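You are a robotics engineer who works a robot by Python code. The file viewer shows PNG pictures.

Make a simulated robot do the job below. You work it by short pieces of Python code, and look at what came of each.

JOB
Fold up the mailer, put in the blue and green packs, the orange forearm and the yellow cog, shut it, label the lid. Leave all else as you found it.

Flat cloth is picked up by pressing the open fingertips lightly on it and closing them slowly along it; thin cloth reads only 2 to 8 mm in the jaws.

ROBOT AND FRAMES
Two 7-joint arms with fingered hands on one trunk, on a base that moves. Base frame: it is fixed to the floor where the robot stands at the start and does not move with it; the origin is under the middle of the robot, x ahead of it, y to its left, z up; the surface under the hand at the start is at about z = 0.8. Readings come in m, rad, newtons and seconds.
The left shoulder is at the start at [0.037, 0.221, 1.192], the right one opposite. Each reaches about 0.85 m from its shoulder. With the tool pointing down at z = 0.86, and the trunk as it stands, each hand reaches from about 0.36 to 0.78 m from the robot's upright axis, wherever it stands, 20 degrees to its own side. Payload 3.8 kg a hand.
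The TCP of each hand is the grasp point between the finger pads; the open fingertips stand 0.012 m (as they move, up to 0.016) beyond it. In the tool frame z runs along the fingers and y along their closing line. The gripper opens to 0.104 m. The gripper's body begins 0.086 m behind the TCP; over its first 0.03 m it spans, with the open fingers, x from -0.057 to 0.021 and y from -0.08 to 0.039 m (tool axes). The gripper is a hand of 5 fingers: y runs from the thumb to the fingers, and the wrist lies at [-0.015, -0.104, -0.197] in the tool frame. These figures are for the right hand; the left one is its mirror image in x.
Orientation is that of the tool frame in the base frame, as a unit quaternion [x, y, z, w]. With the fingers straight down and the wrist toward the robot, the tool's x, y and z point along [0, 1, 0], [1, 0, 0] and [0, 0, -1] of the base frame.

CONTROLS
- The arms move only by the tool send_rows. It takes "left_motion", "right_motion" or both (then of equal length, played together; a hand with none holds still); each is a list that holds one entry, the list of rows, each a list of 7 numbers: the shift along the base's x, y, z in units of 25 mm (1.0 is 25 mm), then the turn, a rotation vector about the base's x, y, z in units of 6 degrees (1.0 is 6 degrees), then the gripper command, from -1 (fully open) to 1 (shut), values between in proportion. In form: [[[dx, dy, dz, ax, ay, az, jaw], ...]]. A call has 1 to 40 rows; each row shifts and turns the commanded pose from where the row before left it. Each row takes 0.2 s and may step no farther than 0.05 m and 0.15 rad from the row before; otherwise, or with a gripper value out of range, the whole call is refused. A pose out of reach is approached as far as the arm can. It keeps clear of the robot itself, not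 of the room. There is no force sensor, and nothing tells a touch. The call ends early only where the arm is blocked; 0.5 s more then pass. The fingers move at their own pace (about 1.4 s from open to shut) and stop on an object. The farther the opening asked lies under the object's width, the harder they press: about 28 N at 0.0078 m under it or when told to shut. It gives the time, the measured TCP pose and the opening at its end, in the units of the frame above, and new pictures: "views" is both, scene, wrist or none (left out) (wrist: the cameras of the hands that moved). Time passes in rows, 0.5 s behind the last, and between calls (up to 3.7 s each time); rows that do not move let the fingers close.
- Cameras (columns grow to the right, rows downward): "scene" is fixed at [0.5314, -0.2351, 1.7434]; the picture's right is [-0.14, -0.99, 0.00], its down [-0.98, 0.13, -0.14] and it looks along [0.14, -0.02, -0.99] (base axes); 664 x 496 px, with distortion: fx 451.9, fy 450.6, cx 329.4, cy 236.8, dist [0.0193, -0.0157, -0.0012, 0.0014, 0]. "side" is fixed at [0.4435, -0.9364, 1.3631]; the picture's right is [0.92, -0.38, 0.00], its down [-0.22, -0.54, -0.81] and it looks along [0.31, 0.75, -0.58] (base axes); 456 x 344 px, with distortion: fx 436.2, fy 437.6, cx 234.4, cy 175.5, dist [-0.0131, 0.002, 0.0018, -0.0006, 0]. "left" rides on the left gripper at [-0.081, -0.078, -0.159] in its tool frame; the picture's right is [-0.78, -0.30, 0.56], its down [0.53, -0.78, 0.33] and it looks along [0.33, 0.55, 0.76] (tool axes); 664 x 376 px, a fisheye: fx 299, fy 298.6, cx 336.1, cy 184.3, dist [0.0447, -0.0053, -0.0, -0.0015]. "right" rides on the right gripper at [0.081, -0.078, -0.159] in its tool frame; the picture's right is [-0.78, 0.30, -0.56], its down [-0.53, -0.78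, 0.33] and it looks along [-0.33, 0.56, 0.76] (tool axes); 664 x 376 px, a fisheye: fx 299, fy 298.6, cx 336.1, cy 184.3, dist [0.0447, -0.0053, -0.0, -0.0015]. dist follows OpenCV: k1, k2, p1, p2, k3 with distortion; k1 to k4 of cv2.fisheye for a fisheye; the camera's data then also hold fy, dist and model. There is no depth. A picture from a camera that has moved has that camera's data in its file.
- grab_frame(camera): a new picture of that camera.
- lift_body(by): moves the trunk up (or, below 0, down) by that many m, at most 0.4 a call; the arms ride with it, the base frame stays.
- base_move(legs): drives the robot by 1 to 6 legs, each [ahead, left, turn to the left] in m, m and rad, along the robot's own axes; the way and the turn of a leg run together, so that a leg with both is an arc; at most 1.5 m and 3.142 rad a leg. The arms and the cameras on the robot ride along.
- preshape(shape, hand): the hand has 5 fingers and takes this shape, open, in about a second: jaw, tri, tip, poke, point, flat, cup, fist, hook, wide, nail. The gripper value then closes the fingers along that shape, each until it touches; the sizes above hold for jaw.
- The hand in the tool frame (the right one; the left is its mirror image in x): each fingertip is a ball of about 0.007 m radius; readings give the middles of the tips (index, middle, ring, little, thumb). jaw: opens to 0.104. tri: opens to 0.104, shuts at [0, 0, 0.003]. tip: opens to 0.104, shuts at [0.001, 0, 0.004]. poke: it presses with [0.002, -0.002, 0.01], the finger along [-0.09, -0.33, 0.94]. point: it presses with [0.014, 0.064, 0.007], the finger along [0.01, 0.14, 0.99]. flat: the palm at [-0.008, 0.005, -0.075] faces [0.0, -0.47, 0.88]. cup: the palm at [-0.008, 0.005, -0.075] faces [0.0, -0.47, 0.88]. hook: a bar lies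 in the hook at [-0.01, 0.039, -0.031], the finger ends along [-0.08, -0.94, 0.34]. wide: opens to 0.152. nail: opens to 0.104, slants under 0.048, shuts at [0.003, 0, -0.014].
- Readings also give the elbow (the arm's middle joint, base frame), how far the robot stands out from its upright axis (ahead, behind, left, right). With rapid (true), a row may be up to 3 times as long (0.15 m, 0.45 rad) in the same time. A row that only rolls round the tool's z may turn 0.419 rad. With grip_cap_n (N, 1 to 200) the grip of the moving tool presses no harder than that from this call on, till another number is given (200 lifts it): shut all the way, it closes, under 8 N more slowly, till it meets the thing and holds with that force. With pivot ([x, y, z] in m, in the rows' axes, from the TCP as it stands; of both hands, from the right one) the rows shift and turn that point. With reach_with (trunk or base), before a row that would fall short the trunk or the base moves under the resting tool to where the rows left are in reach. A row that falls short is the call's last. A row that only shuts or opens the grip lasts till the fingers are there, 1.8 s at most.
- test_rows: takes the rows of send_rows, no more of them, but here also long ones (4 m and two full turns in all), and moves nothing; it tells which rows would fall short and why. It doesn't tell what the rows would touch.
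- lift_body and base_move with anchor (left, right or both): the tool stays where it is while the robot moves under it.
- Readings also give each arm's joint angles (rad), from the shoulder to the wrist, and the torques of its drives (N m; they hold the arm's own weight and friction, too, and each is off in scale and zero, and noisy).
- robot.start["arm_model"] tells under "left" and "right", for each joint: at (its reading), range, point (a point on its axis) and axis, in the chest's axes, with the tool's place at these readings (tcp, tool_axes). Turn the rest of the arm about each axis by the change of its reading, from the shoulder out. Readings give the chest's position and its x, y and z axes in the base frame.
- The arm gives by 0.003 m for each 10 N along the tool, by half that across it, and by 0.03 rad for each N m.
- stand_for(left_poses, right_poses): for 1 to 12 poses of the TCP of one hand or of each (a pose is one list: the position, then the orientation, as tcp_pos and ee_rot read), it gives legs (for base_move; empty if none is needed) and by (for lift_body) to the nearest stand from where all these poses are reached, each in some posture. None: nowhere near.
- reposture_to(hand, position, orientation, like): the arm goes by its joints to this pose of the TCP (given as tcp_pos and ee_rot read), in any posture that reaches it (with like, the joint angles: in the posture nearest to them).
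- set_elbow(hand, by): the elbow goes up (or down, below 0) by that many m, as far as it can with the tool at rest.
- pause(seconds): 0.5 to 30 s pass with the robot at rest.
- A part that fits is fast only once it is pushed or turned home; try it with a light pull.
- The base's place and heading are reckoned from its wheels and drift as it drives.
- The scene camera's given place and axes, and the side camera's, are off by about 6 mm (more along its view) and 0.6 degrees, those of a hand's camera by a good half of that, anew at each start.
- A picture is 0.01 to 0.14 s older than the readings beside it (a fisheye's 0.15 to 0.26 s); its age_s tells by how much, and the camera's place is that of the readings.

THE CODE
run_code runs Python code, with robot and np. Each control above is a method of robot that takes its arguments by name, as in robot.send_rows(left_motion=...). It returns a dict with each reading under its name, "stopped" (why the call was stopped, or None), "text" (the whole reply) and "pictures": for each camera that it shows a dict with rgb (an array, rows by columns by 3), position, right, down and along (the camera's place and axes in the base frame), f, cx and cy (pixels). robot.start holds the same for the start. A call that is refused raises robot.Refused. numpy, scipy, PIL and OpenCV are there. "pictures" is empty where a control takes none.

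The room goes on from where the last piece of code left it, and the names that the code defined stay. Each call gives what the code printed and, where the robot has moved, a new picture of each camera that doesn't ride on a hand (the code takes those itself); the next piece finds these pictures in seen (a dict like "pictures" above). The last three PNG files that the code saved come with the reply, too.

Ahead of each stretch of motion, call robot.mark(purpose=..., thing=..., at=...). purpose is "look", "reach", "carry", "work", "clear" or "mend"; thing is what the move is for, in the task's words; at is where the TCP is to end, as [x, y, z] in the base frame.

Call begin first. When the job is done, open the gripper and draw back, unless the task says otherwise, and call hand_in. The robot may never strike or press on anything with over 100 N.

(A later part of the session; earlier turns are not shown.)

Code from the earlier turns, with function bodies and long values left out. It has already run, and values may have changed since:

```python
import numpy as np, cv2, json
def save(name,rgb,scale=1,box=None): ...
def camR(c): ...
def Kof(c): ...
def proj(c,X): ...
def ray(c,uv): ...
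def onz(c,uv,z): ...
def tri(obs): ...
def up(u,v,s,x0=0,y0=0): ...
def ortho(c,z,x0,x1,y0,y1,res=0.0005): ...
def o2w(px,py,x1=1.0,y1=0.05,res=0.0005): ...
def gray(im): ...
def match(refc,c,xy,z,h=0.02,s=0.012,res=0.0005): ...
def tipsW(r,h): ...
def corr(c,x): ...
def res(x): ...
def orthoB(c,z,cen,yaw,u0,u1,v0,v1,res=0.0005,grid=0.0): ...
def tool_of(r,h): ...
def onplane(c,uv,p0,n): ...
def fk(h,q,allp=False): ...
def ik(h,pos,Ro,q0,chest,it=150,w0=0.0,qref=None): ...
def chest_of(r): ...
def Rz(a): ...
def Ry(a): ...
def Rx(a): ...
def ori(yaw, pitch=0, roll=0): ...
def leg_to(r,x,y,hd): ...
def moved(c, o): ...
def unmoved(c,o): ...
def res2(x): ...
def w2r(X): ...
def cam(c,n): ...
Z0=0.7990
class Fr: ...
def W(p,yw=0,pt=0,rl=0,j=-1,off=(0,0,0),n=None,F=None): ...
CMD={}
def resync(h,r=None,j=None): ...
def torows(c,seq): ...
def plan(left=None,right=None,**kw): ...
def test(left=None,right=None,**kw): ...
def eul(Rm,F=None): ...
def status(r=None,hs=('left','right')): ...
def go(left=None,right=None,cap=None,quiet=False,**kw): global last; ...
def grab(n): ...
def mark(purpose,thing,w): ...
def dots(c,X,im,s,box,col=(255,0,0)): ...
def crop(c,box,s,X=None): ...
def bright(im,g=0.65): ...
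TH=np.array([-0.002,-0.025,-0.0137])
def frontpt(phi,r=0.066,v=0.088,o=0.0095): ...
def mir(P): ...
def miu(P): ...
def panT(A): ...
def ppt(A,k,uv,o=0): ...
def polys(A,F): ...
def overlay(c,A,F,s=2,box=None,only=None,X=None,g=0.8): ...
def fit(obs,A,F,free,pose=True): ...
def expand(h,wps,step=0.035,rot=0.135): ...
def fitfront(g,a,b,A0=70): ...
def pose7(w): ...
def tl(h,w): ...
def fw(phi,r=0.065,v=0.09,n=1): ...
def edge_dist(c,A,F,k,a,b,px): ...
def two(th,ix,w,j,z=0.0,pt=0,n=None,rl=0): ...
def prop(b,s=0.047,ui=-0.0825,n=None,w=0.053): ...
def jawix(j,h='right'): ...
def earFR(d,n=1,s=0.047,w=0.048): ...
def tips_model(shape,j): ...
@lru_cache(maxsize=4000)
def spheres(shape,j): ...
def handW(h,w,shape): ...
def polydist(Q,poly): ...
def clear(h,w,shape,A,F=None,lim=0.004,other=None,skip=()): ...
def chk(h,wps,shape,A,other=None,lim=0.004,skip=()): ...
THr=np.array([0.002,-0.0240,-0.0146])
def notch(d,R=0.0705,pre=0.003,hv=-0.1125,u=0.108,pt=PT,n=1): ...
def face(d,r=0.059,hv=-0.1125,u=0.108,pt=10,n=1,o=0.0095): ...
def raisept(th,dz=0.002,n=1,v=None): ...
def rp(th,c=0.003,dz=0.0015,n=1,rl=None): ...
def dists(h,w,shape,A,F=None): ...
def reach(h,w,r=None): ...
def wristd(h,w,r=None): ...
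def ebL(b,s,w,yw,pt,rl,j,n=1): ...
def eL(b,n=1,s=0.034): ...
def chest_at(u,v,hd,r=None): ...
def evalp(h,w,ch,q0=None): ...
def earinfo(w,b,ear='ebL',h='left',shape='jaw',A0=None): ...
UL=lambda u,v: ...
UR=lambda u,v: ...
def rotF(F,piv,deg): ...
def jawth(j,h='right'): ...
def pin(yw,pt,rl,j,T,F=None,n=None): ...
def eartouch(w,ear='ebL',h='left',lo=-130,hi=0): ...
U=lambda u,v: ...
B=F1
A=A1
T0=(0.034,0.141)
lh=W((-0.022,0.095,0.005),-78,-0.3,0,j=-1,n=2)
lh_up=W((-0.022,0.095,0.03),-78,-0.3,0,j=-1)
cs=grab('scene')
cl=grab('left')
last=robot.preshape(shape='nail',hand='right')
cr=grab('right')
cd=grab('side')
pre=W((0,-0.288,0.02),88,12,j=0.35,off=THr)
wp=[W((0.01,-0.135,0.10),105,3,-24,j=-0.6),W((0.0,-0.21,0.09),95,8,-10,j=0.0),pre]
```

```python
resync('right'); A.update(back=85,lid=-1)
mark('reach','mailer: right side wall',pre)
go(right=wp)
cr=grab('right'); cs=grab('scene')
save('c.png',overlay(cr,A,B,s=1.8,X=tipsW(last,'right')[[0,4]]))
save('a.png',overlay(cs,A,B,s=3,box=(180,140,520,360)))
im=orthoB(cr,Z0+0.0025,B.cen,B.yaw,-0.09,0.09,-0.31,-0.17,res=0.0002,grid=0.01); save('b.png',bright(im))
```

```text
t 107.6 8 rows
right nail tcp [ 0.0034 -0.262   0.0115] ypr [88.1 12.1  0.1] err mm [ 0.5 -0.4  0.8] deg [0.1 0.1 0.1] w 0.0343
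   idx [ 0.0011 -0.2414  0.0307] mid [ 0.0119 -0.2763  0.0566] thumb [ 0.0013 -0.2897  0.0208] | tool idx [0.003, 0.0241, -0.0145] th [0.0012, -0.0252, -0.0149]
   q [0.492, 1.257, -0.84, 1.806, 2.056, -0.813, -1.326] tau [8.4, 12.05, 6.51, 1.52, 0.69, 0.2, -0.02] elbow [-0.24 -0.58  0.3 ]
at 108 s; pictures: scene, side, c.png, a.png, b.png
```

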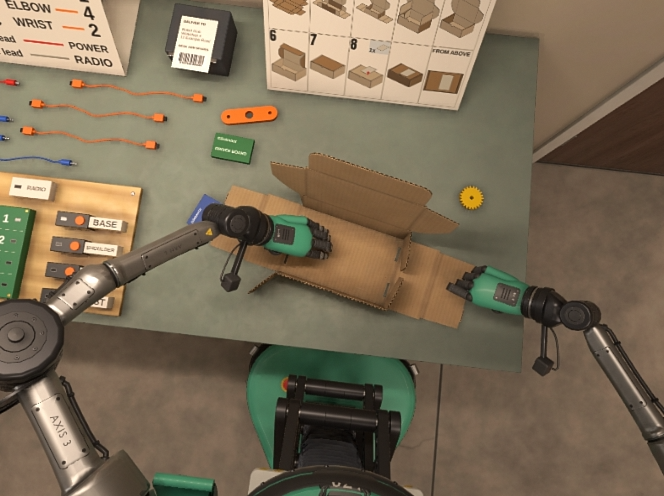

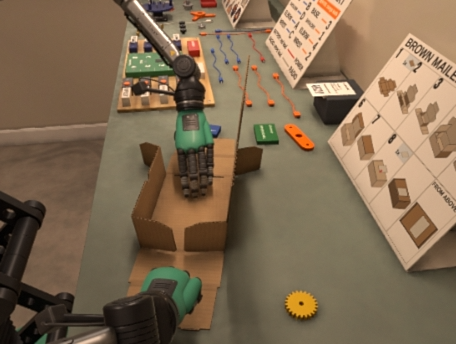

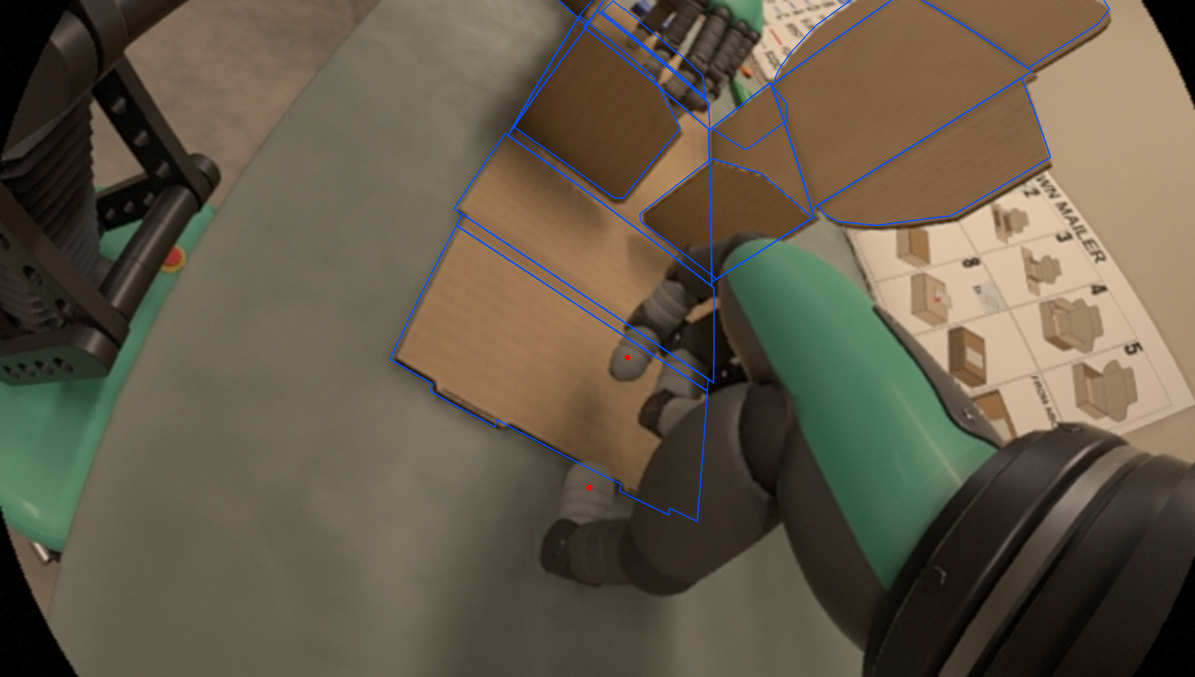

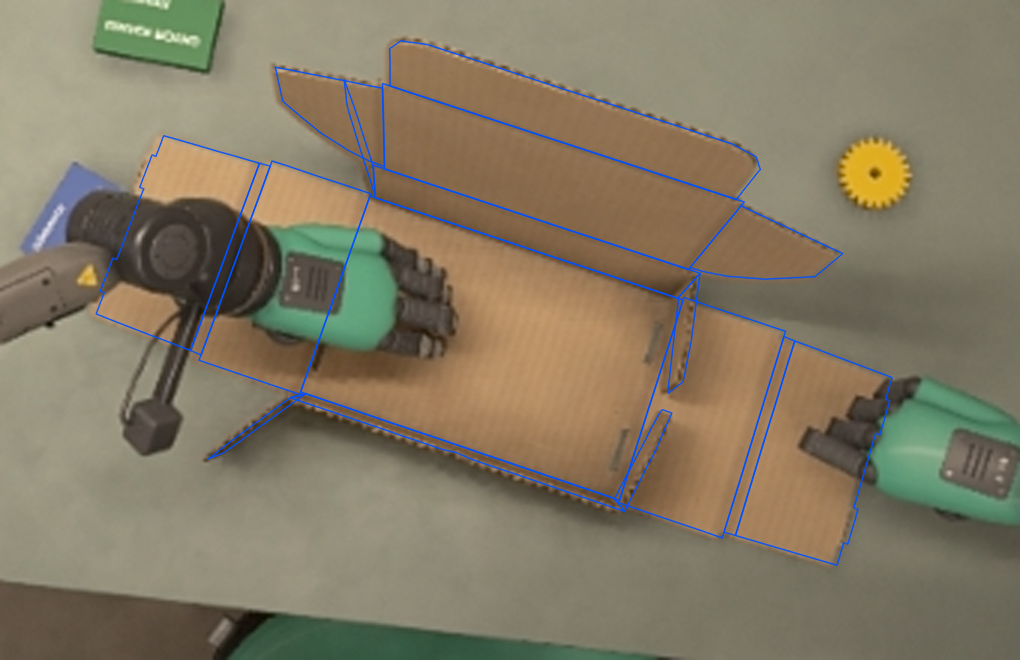

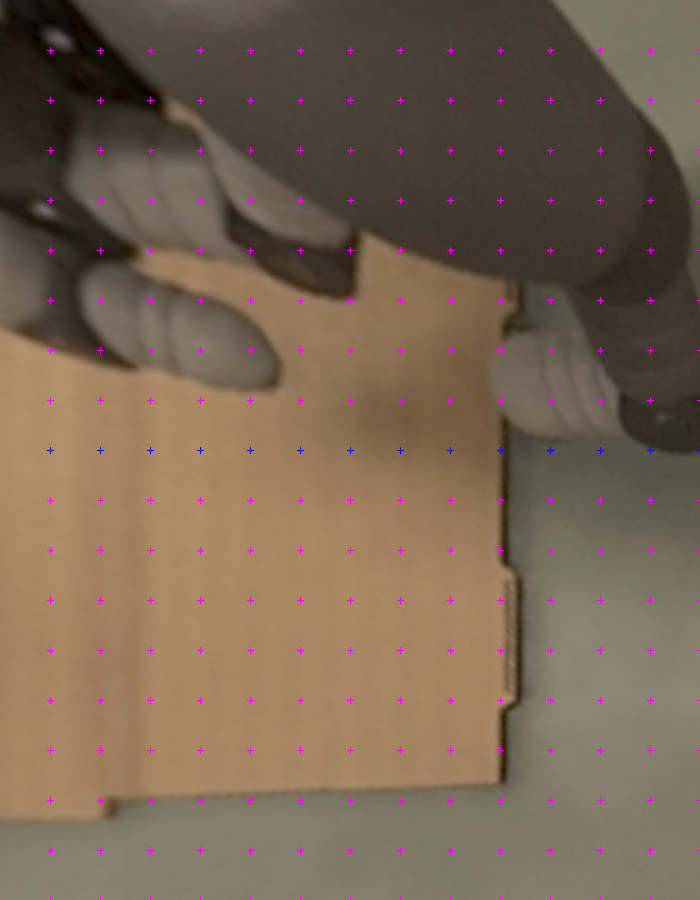

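```python
def chain(al,be,ga):
    # right side, returns ridge1, hinge2, edge in (v,w)
    d=lambda a:np.array([-np.cos(np.radians(a)),np.sin(np.radians(a))])
    p1=np.array([-0.1165,0.00125])+0.0745*d(al); p2=p1+0.008*d(al+be); return p1,p2,p2+0.0715*d(al+be+ga),d(al+be+ga)
def notchS(al,k=1.2,pre=0.003,pt=12,n=1,dz=0,h='right',u=0.0015,onface=0):
    _,_,e,d=chain(al,k*al/2,k*al/2); nrm=np.array([-d[1],d[0]])   # outward (under) side
    p=np.radians(pt-12); o=np.array([-0.0058*np.cos(p)-0.0075*np.sin(p),0.0075*np.cos(p)-0.0058*np.sin(p)])
    c=(e-pre*d+o)*(1-onface)+onface*(e-0.011*d+0.0095*nrm); s=1 if h=='right' else -1
    return W((u,s*c[0],c[1]+dz),88*s,pt,j=0.35,off=THr if h=='right' else TH,n=n)
wp=[W((0.0015,-0.283,0.0058),88,12,j=0.35,off=THr,n=2),notchS(0,dz=-0.003,n=3),notchS(0,dz=-0.002,n=1),notchS(1.2,dz=-0.001,pt=13),notchS(3,pt=14,dz=-0.0005),notchS(5.5,pt=15),notchS(9,pt=17)]
for w_ in wp: print(B.b(w_['p']+w_['R']@THr))
mark('work','mailer: right side wall',wp[-1])
go(right=wp,cap=200)
cr=grab('right'); cd=grab('side')
A.update(oR=9,sR=5,iR=5)
save('c.png',overlay(cr,A,B,s=1.8,X=tipsW(last,'right')[[0,4]]))
save('b.png',overlay(cd,A,B,s=4,box=(100,150,290,344)))
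```

```text
[ 0.0015 -0.283   0.0058]
[ 0.0015 -0.2733  0.0058]
[ 0.0015 -0.2733  0.0068]
[ 0.0015 -0.2733  0.0126]
[ 0.0015 -0.273   0.0205]
[ 0.0015 -0.2717  0.0312]
[ 0.0015 -0.2687  0.0451]
t 110.3 10 rows
right nail tcp [ 0.0034 -0.243   0.0387] ypr [87.8 16.9  0.1] err mm [-1.1 -1.4  0.6] deg [-0.1  0.1 -0.2] w 0.0348
   idx [ 0.0011 -0.224   0.0596] mid [ 0.0117 -0.2611  0.0824] thumb [ 0.0013 -0.2712  0.0456] | tool idx [0.003, 0.0241, -0.0145] th [0.001, -0.0251, -0.0148]
   q [0.508, 1.269, -0.827, 1.841, 2.15, -0.799, -1.351] tau [7.85, 9.21, 6.29, 2.18, 1.01, 0.22, -0.05] elbow [-0.23 -0.58  0.3 ]
at 110 s; pictures: scene, side, c.png, b.png
```

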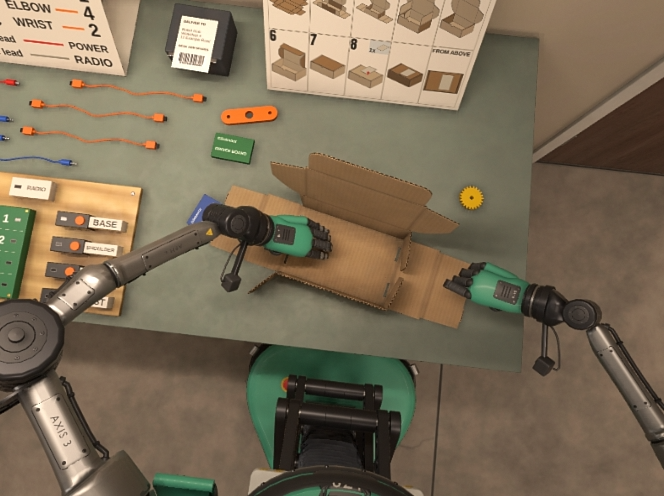

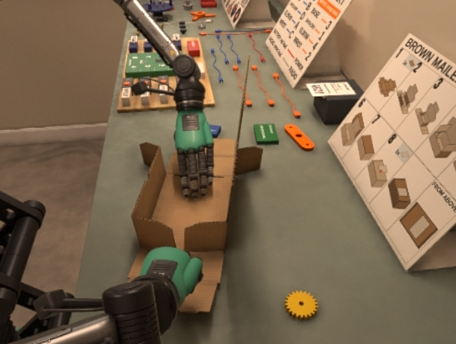

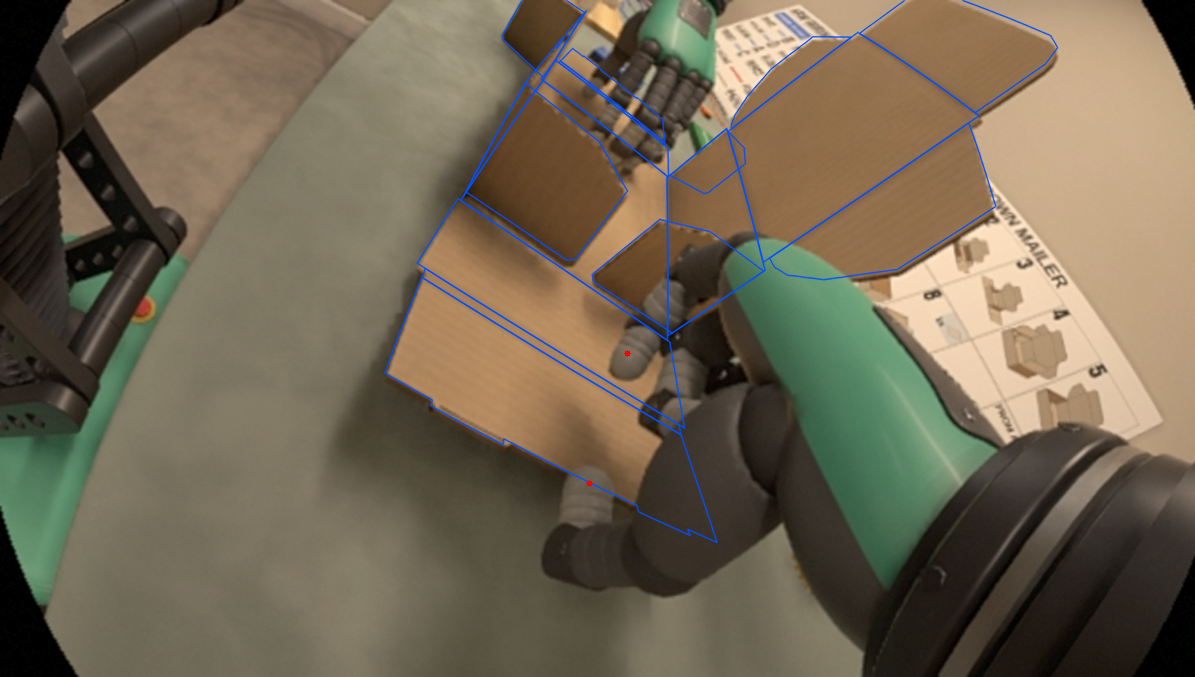

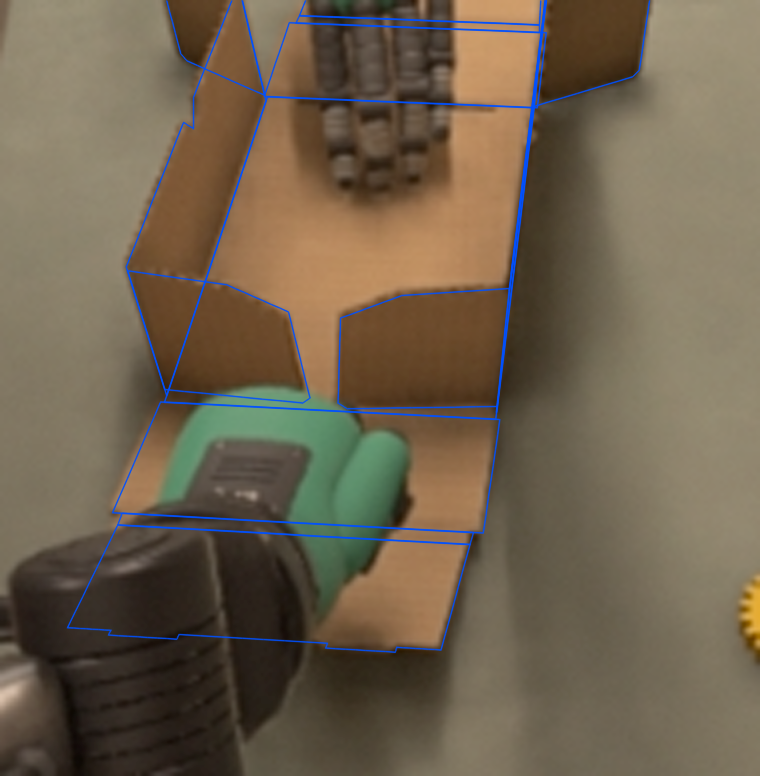

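```python
wp=[notchS(a,pt=p_,onface=f) for a,p_,f in [(14,18.5,0),(19,20,0),(24,21.5,0),(29,23,0),(34,24.5,0),(39,26,0.1),(44,27,0.5),(49,28,1)]]
def twoS(Tc,Fc,h='right',u=-0.006,n=None,dj=0):
    Tc=np.array(Tc);Fc=np.array(Fc); d=Fc-Tc; L=np.linalg.norm(d); m=(Tc+Fc)/2; s=1 if h=='right' else -1
    return W((u,s*m[0],m[1]),90*s,np.degrees(np.arctan2(d[1],d[0])),j=float(np.clip(1-2*(L-0.015)/0.103+dj,-1,1)),off=(0,0,0.004),n=n)
def cpts(al,phi,rt,rf,ot=0.0088,of=0.0083):
    b=(phi-al)/2; p1,p2,e,d=chain(al,b,b); d0=np.array([-np.cos(np.radians(al)),np.sin(np.radians(al))])
    return p1-rt*d0+ot*np.array([-d0[1],d0[0]]), p2+rf*d+of*np.array([-d[1],d[0]])
test(right=wp)
mark('work','mailer: right side wall',wp[-1])
go(right=wp)
cr=grab('right'); cd=grab('side'); cl=grab('left')
A.update(oR=49,sR=29,iR=29)
save('c.png',np.vstack([overlay(cr,A,B,s=1.5,X=tipsW(last,'right')[[0,4]]),overlay(cl,A,B,s=1.5)]))
save('b.png',overlay(cd,A,B,s=4,box=(100,150,290,344)))
```

```text
8 rows: every row is in reach
right fingertips at the last pose, as now bent (base frame): [[0.572, -0.38, 0.947], [0.563, -0.421, 0.963], [0.574, -0.434, 0.969], [0.581, -0.443, 0.974], [0.551, -0.419, 0.925]]
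t 114.5 8 rows
right nail tcp [ 0.0034 -0.1293  0.1243] ypr [88.  28.1  0. ] err mm [-1.1  0.3  0.1] deg [0.1 0.  0. ] w 0.034
   idx [ 0.0009 -0.1148  0.1485] mid [ 0.0114 -0.1556  0.1637] thumb [ 0.0004 -0.158   0.1261] | tool idx [0.003, 0.0241, -0.0145] th [0.002, -0.0245, -0.0151]
   q [0.656, 1.107, -0.833, 1.958, 2.07, -0.721, -1.096] tau [9.63, 7.37, 6.39, 2.02, 0.58, 0.55, -0.01] elbow [-0.21 -0.56  0.27]
at 115 s; pictures: scene, side, c.png, b.png
```

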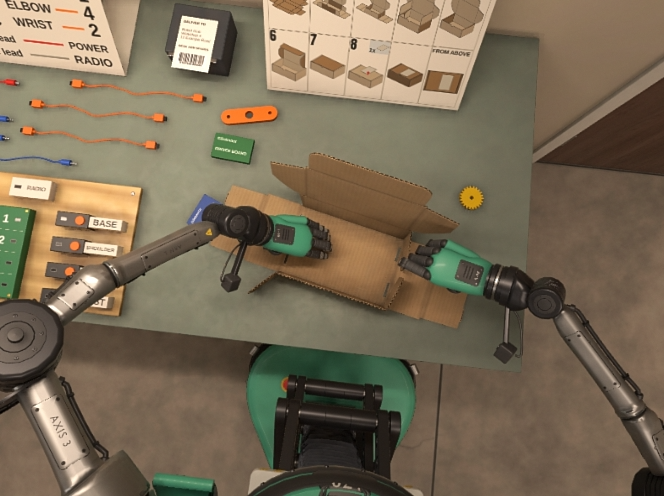

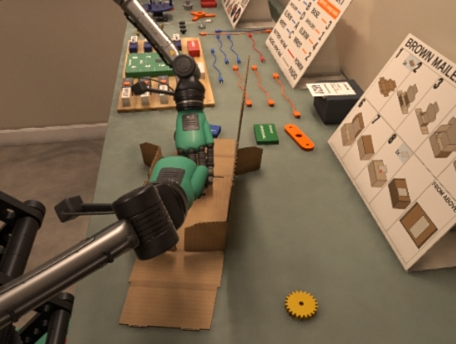

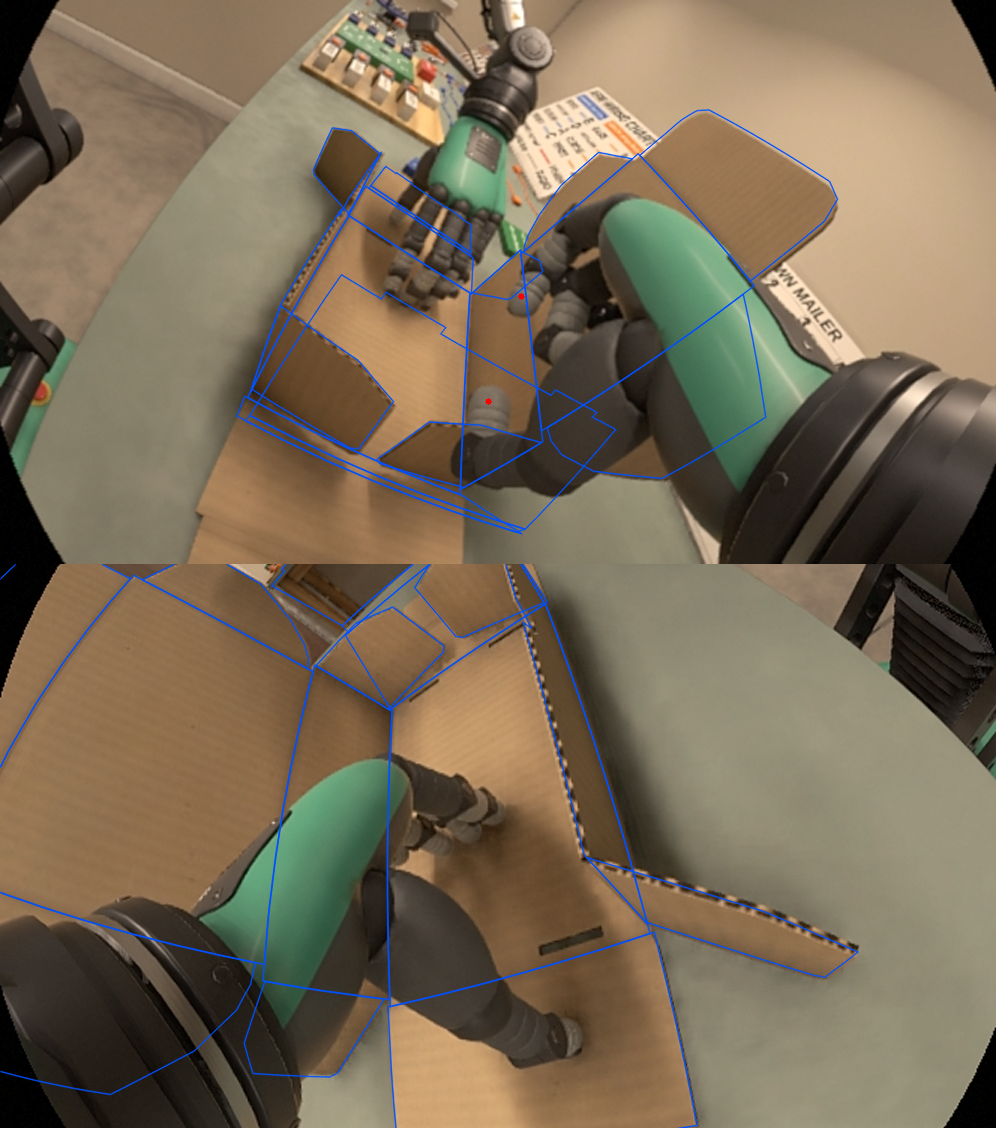

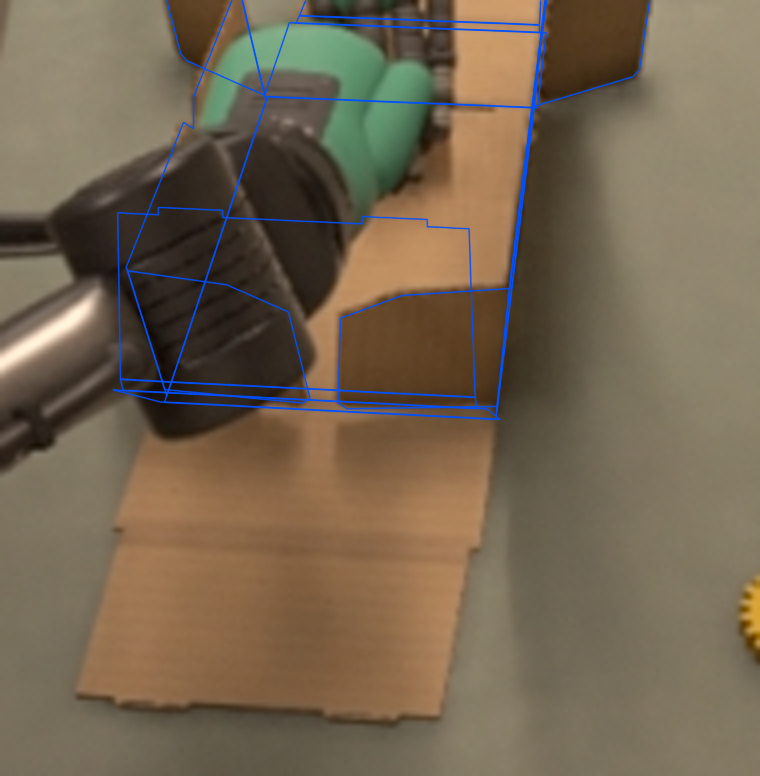

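```python
A.update(oR=0,sR=0,iR=0)
def notch2(d,pre=0.004,pt=12,n=1,dz=0,h='right',u=0.0015,onface=0,hv=-0.199,R=0.0715):
    a=np.radians(d); dd=np.array([-np.cos(a),np.sin(a)]); nrm=np.array([-dd[1],dd[0]]); e=np.array([hv,0.00125])+R*dd
    p=np.radians(pt-12); o=np.array([-0.0058*np.cos(p)-0.0075*np.sin(p),0.0075*np.cos(p)-0.0058*np.sin(p)])
    c=(e-pre*dd+o)*(1-onface)+onface*(e-0.011*dd+0.0095*nrm); s=1 if h=='right' else -1
    return W((u,s*c[0],c[1]+dz),88*s,pt,j=0.35,off=THr if h=='right' else TH,n=n)
wp=[W((0.0015,-0.25,0.075),88,18,j=0.35,off=THr),W((0.0015,-0.285,0.02),88,12,j=0.35,off=THr),W((0.0015,-0.283,0.0058),88,12,j=0.35,off=THr,n=2),notch2(0,dz=-0.003,n=3),notch2(0,dz=-0.002,n=1),
    notch2(4,dz=-0.001,pt=13),notch2(10,pt=15,dz=-0.0005),notch2(18,pt=17),notch2(27,pt=19),notch2(37,pt=21),notch2(47,pt=23)]
for w_ in wp: print(B.b(w_['p']+w_['R']@THr))
mark('mend','mailer: right side wall',wp[-1])
go(right=wp)
cr=grab('right'); cd=grab('side')
A.update(oR=0,sR=8,iR=39)
save('c.png',overlay(cr,A,B,s=1.8,X=tipsW(last,'right')[[0,4]]))
save('b.png',overlay(cd,A,B,s=4,box=(100,150,290,344)))
```

```text
[ 0.0015 -0.25    0.075 ]
[ 0.0015 -0.285   0.02  ]
[ 0.0015 -0.283   0.0058]
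[ 0.0015 -0.2723  0.0058]
[ 0.0015 -0.2723  0.0068]
[ 0.0015 -0.2723  0.0124]
[ 0.0015 -0.2717  0.0197]
[ 0.0015 -0.2696  0.0291]
[ 0.0015 -0.2658  0.0386]
[ 0.0015 -0.2598  0.0484]
[ 0.0015 -0.2522  0.0569]
t 118.9 18 rows
right nail tcp [ 0.0045 -0.2263  0.0539] ypr [87.8 22.7  0. ] err mm [ 0.1 -1.9  1.1] deg [-0.3  0.1 -0.2] w 0.0354
   idx [ 0.0022 -0.2096  0.0766] mid [ 0.0126 -0.2488  0.0956] thumb [ 0.003  -0.2547  0.061 ] | tool idx [0.003, 0.0241, -0.0145] th [0.0005, -0.0235, -0.0175]
   q [0.456, 1.25, -0.764, 1.838, 2.258, -0.796, -1.433] tau [7.06, 7.5, 5.22, 2.99, 1.12, 0.12, -0.01] elbow [-0.24 -0.58  0.3 ]
at 119 s; pictures: scene, side, c.png, b.png
```

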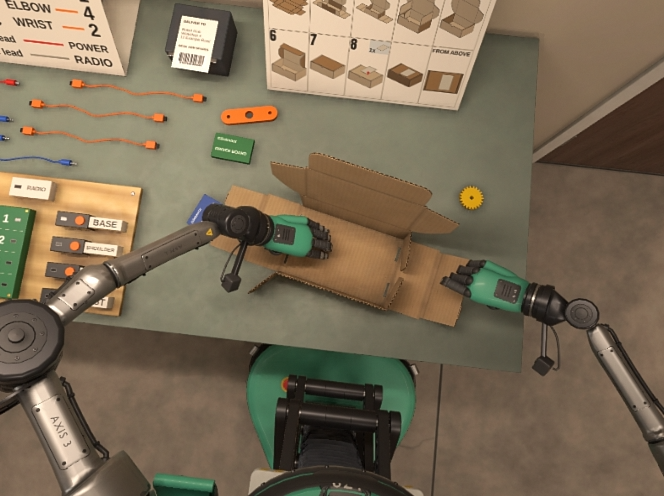

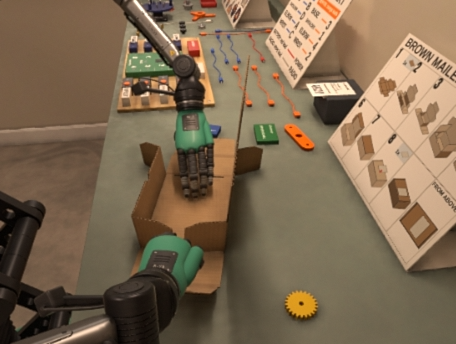

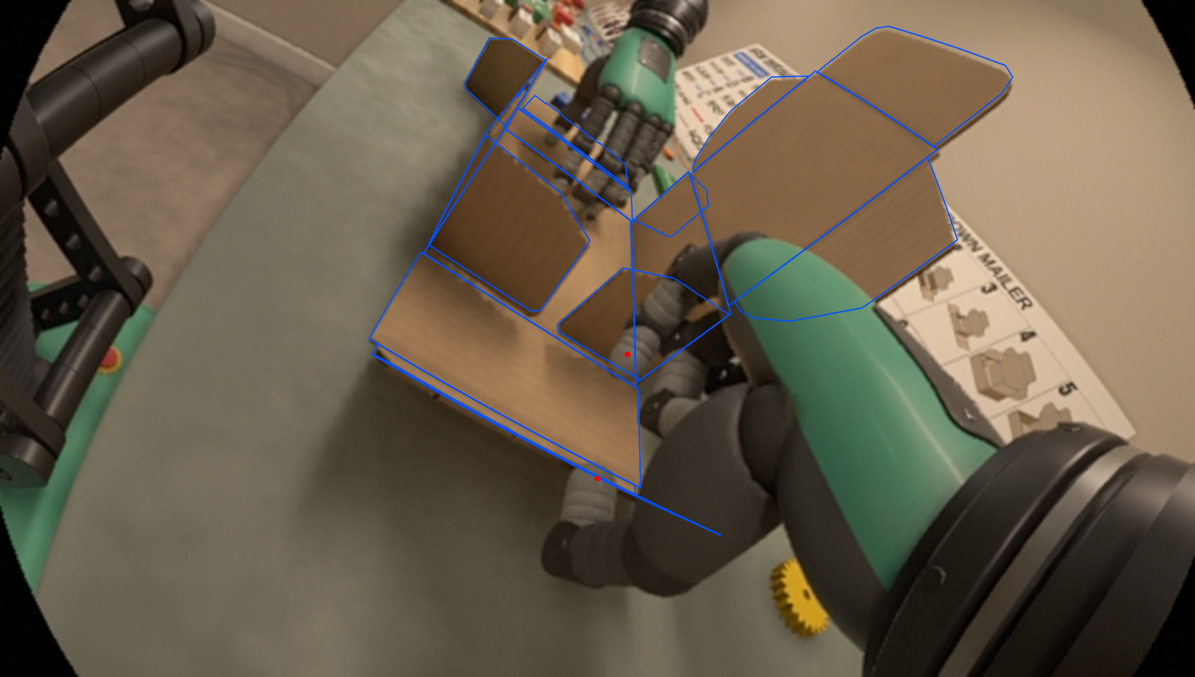

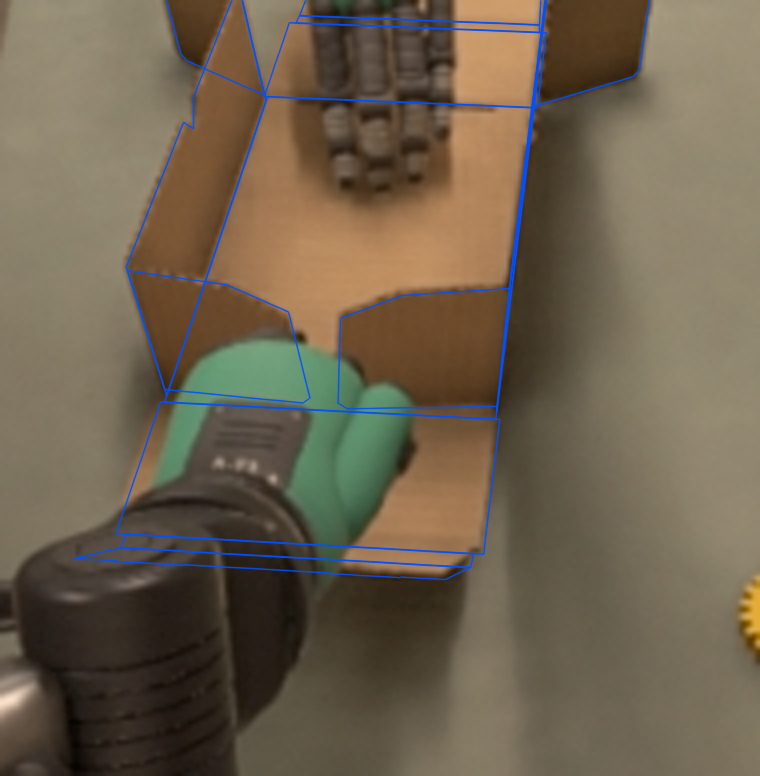

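```python
wp=[notch2(d,pt=p_,onface=f,pre=pr) for d,p_,f,pr in [(57,24,0,0.0035),(67,25,0,0.003),(77,26,0,0.003),(87,27,0,0.003),(96,28,0.25,0.003),(104,29,0.6,0.003)]]
mark('work','mailer: right side wall',wp[-1])
go(right=wp)
cr=grab('right'); cd=grab('side')
A.update(oR=0,sR=20,iR=84)
save('c.png',overlay(cr,A,B,s=1.8,X=tipsW(last,'right')[[0,4]]))
save('b.png',overlay(cd,A,B,s=4,box=(100,150,290,344)))
```

```text
t 120.9 6 rows
right nail tcp [ 0.0033 -0.166   0.0665] ypr [88.  28.9 -0.1] err mm [-1.1 -1.8  1. ] deg [-0.1 -0.1  0. ] w 0.0347
   idx [ 0.0008 -0.1519  0.0908] mid [ 0.0112 -0.1928  0.1056] thumb [-0.0012 -0.1959  0.0646] | tool idx [0.003, 0.0241, -0.0145] th [0.0035, -0.0272, -0.0129]
   q [0.501, 1.121, -0.805, 1.847, 2.231, -0.73, -1.4] tau [8.04, 8.35, 5.96, 2.82, 0.85, 0.29, -0.04] elbow [-0.23 -0.56  0.27]
at 121 s; pictures: scene, side, c.png, b.png
```

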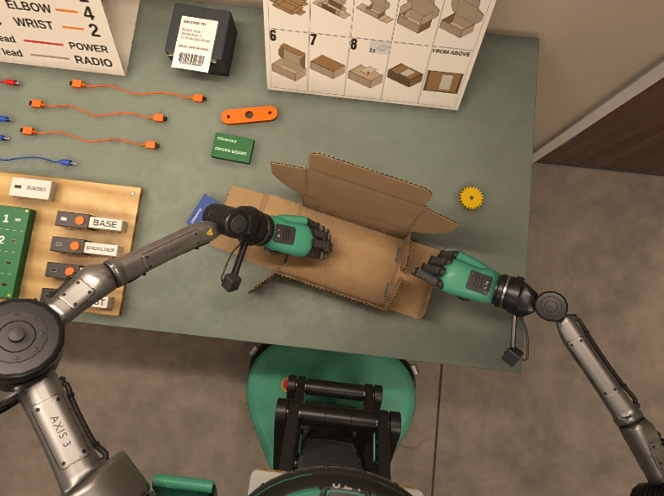

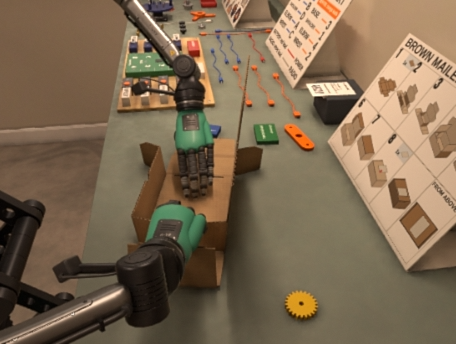

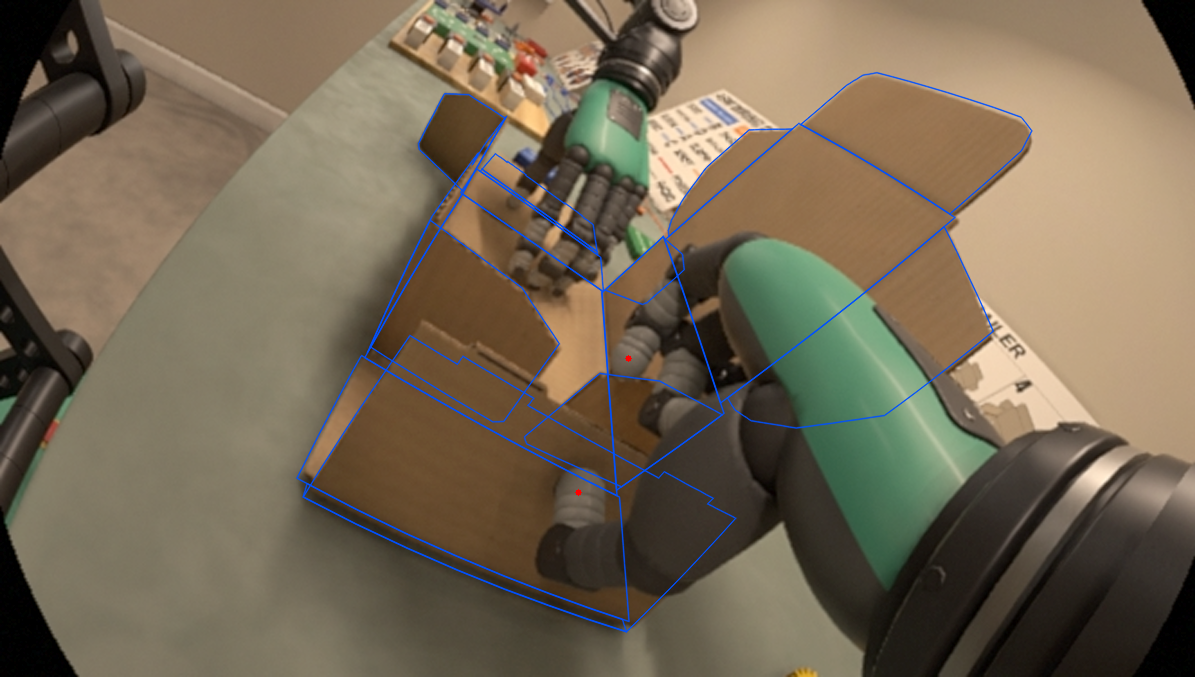

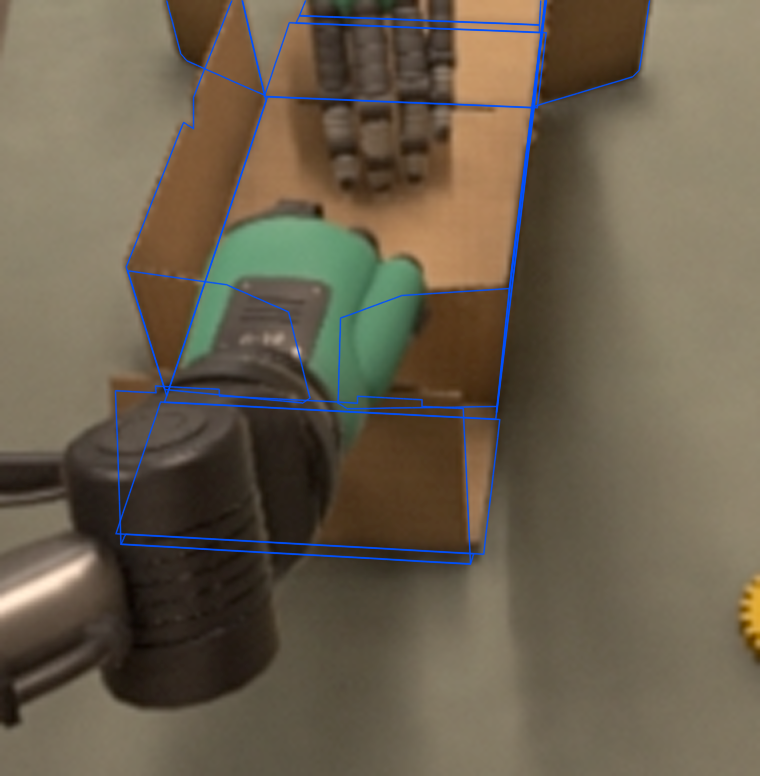

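```python
def hang(Fc,L,p): return np.array(Fc)-L*np.array([np.cos(np.radians(p)),np.sin(np.radians(p))])
def setside(A,al,phi,s='R'):
    A2=dict(A); A2['o'+s]=al; A2['s'+s]=A2['i'+s]=(phi-al)/2; return A2
def rollpath(h):
    push=[]
    for al,phi,L,p in [(0,54,.03,55),(6,72,.034,56),(15,90,.044,58),(26,107,.056,61),(38,121,.068,65)]:
        Fc=cpts(al,phi,0.015,0.055)[1]; push.append((al,phi,twoS(hang(Fc,L,p),Fc,h)))
    for al,phi,rt,rf in [(50,133,.014,.054),(62,140,.015,.054),(73,145,.016,.054),(83,150,.017,.054),(89,157,.018,.054)]:
        push.append((al,phi,twoS(*cpts(al,phi,rt,rf),h)))
    fold=[(90,phi,twoS(*cpts(90,phi,rt,rf),h)) for phi,rt,rf in [(168,.02,.053),(180,.022,.052),(192,.025,.051),(204,.028,.05),(216,.031,.048),(228,.034,.046),(240,.037,.044),(252,.039,.042),(262,.04,.041),(270,.04,.04)]]
    return push,fold
push,fold=rollpath('right')
for al,phi,w_ in push+fold:
    print(al,phi,B.b(w_['p']).round(3),eul(w_['R']),round(w_['j'],2),clear('right',w_,'jaw',setside(A,al,phi),other=(CMD['left'],'jaw'),lim=0.006))
ret=[twoS((-0.262,0.038),(-0.175,0.102),n=2),twoS((-0.286,0.043),(-0.235,0.092),n=2),twoS((-0.29,0.037),(-0.269,0.065),n=2),twoS((-0.275,0.022),(-0.258,0.046),n=1)]
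c0=dict(CMD['right']); CMD['right']['j']=-1
chk('right',ret,'jaw',setside(A,0,52),lim=0.008)
test(right=ret+[w for _,_,w in push+fold]); CMD['right']=c0
```

```text
0 54 [-0.006 -0.249  0.035] [90. 55.  0.] 0.71 ['iR:midM -8']
6 72 [-0.006 -0.235  0.052] [90. 56.  0.] 0.63 ['iR:midM -5']
15 90 [-0.006 -0.217  0.065] [90. 58.  0.] 0.44 ['iR:midM -0']
26 107 [-0.006 -0.196  0.074] [90. 61.  0.] 0.2 ['iR:midT 0']
38 121 [-0.006 -0.173  0.077] [90. 65.  0.] -0.03 ['oR:thT 1', 'sR:thT 1', 'iR:midT 0']
50 133 [-0.006 -0.151  0.078] [90.  67.6  0. ] -0.17 ['oR:thT 0', 'iR:midT 0']
62 140 [-0.006 -0.137  0.085] [90. 60.  0.] -0.2 ['oR:thT 1', 'iR:midT 0']
73 145 [-0.006 -0.122  0.089] [90.  54.1  0. ] -0.22 ['oR:thT 1', 'iR:midT 0']
83 150 [-0.006 -0.109  0.09 ] [90.  48.3  0. ] -0.25 ['efR:thT 2', 'oR:thT 1', 'iR:midT 0']
89 157 [-0.006 -0.099  0.087] [90.  42.1  0. ] -0.26 ['efR:thT -3', 'oR:thT 1', 'iR:midT 0']
90 168 [-0.006 -0.096  0.082] [90.  35.3  0. ] -0.23 ['efR:thT -4', 'oR:thT 1', 'iR:midT 0']
90 180 [-0.006 -0.094  0.075] [90.  28.4  0. ] -0.18 ['efR:thT -4', 'oR:thT 1', 'iR:midT 0']
90 192 [-0.006 -0.094  0.068] [90.  22.5  0. ] -0.11 ['efR:thT -4', 'oR:thT 0', 'iR:midT 0']
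90 204 [-0.006 -0.094  0.061] [90.  16.9  0. ] -0.02 ['efR:thT -5', 'ebR:thT 6', 'oR:thT 0', 'iR:midT 0']
90 216 [-0.006 -0.096  0.055] [90.  12.4  0. ] 0.11 ['efR:thT -5', 'ebR:thT 6', 'oR:thT 0', 'iR:midT -0']
90 228 [-0.006 -0.099  0.05 ] [90.   8.8  0. ] 0.25 ['efR:thT -5', 'ebR:thT 5', 'oR:thT 0', 'iR:midT -0']
90 240 [-0.006 -0.103  0.045] [90.   6.4  0. ] 0.4 ['efR:thT -6', 'ebR:thT 5', 'oR:thT 0', 'iR:idxT -0']
90 252 [-0.006 -0.107  0.042] [90.   4.4  0. ] 0.56 ['efR:thT -6', 'ebR:thT 5', 'oR:thT 0', 'iR:idxT -0']
90 262 [-0.006 -0.11   0.04 ] [90.   2.1  0. ] 0.69 ['efR:thT -6', 'ebR:thT 5', 'oR:thT 0', 'iR:idxT -0']
90 270 [-0.006 -0.113  0.04 ] [90. -0.  0.] 0.8 ['efR:thT -6', 'ebR:thT 5', 'oR:thT 0', 'sR:litM 4', 'iR:idxT -0']
0 ['iR:thP -2']
6 ['iR:midM 7']
27 rows: every row is in reach
right fingertips at the last pose, as now bent (base frame): [[0.573, -0.352, 0.853], [0.571, -0.382, 0.886], [0.584, -0.392, 0.894], [0.593, -0.398, 0.901], [0.553, -0.397, 0.854]]
at 123 s; pictures: scene, side
```

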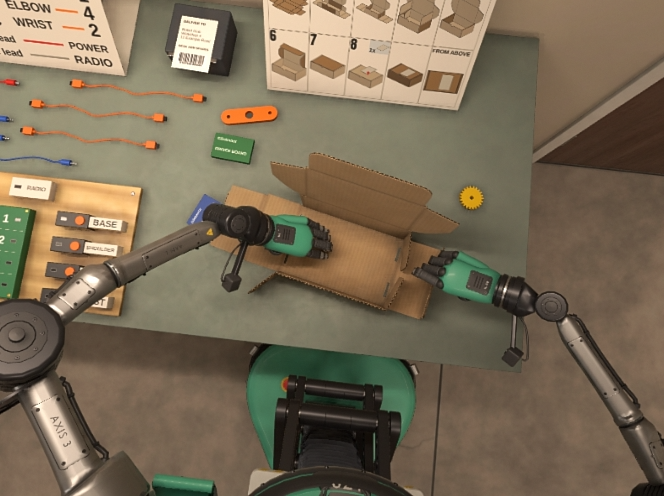

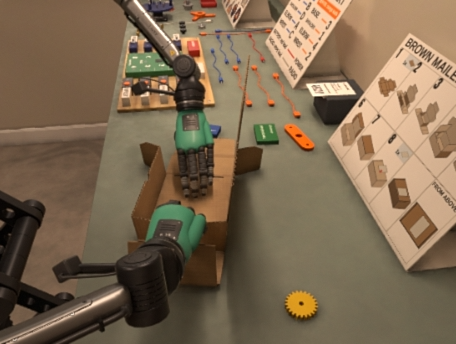

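```python
mark('reach','mailer: right side wall',ret[-1])
last=robot.preshape(shape='jaw',hand='right'); CMD['right']['j']=-1
status(hs=['right'])
cr0=grab('right')
go(right=ret[:3])
cr=grab('right'); cd=grab('side')
A=setside(A,0,52)
save('c.png',np.vstack([bright(cr0['rgb']),overlay(cr,A,B,s=1,X=tipsW(last,'right')[[0,4]])]),1.5)
save('b.png',overlay(cd,A,B,s=4,box=(100,150,290,344)))
```

```text
right jaw tcp [ 0.0035 -0.1659  0.0665] ypr [88.  28.9 -0.1] err mm [-1.  -1.6  1. ] deg [-0.1 -0.1  0. ] w 0.0963
   idx [ 0.0007 -0.1142  0.0909] mid [ 0.0165 -0.1155  0.0894] thumb [ 0.0017 -0.2161  0.0362] | tool idx [0.0045, 0.0569, 0.0036] th [0.0001, -0.0587, 0.0022]
   q [0.501, 1.121, -0.805, 1.847, 2.231, -0.73, -1.4] tau [8.25, 8.29, 6.39, 2.54, 0.88, 0.22, -0.05] elbow [-0.23 -0.56  0.27]
t 125.8 6 rows
right jaw tcp [-0.0079 -0.2824  0.0544] ypr [89.8 53.3  0.1] err mm [-1.9  0.3  1. ] deg [ 0.2  0.1 -0.2] w 0.0305
   idx [-0.0136 -0.2672  0.0678] mid [ 0.0031 -0.2671  0.0678] thumb [-0.0079 -0.2943  0.0338] | tool idx [0.0058, 0.0198, 0.0042] th [-0.0001, -0.0236, 0.0028]
   q [0.035, 0.965, -0.279, 1.442, 2.644, -1.325, -1.943] tau [6.58, 12.87, 4.97, 2.62, 1.04, -0.34, -0.02] elbow [-0.28 -0.56  0.22]
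at 126 s; pictures: scene, side, c.png, b.png
```

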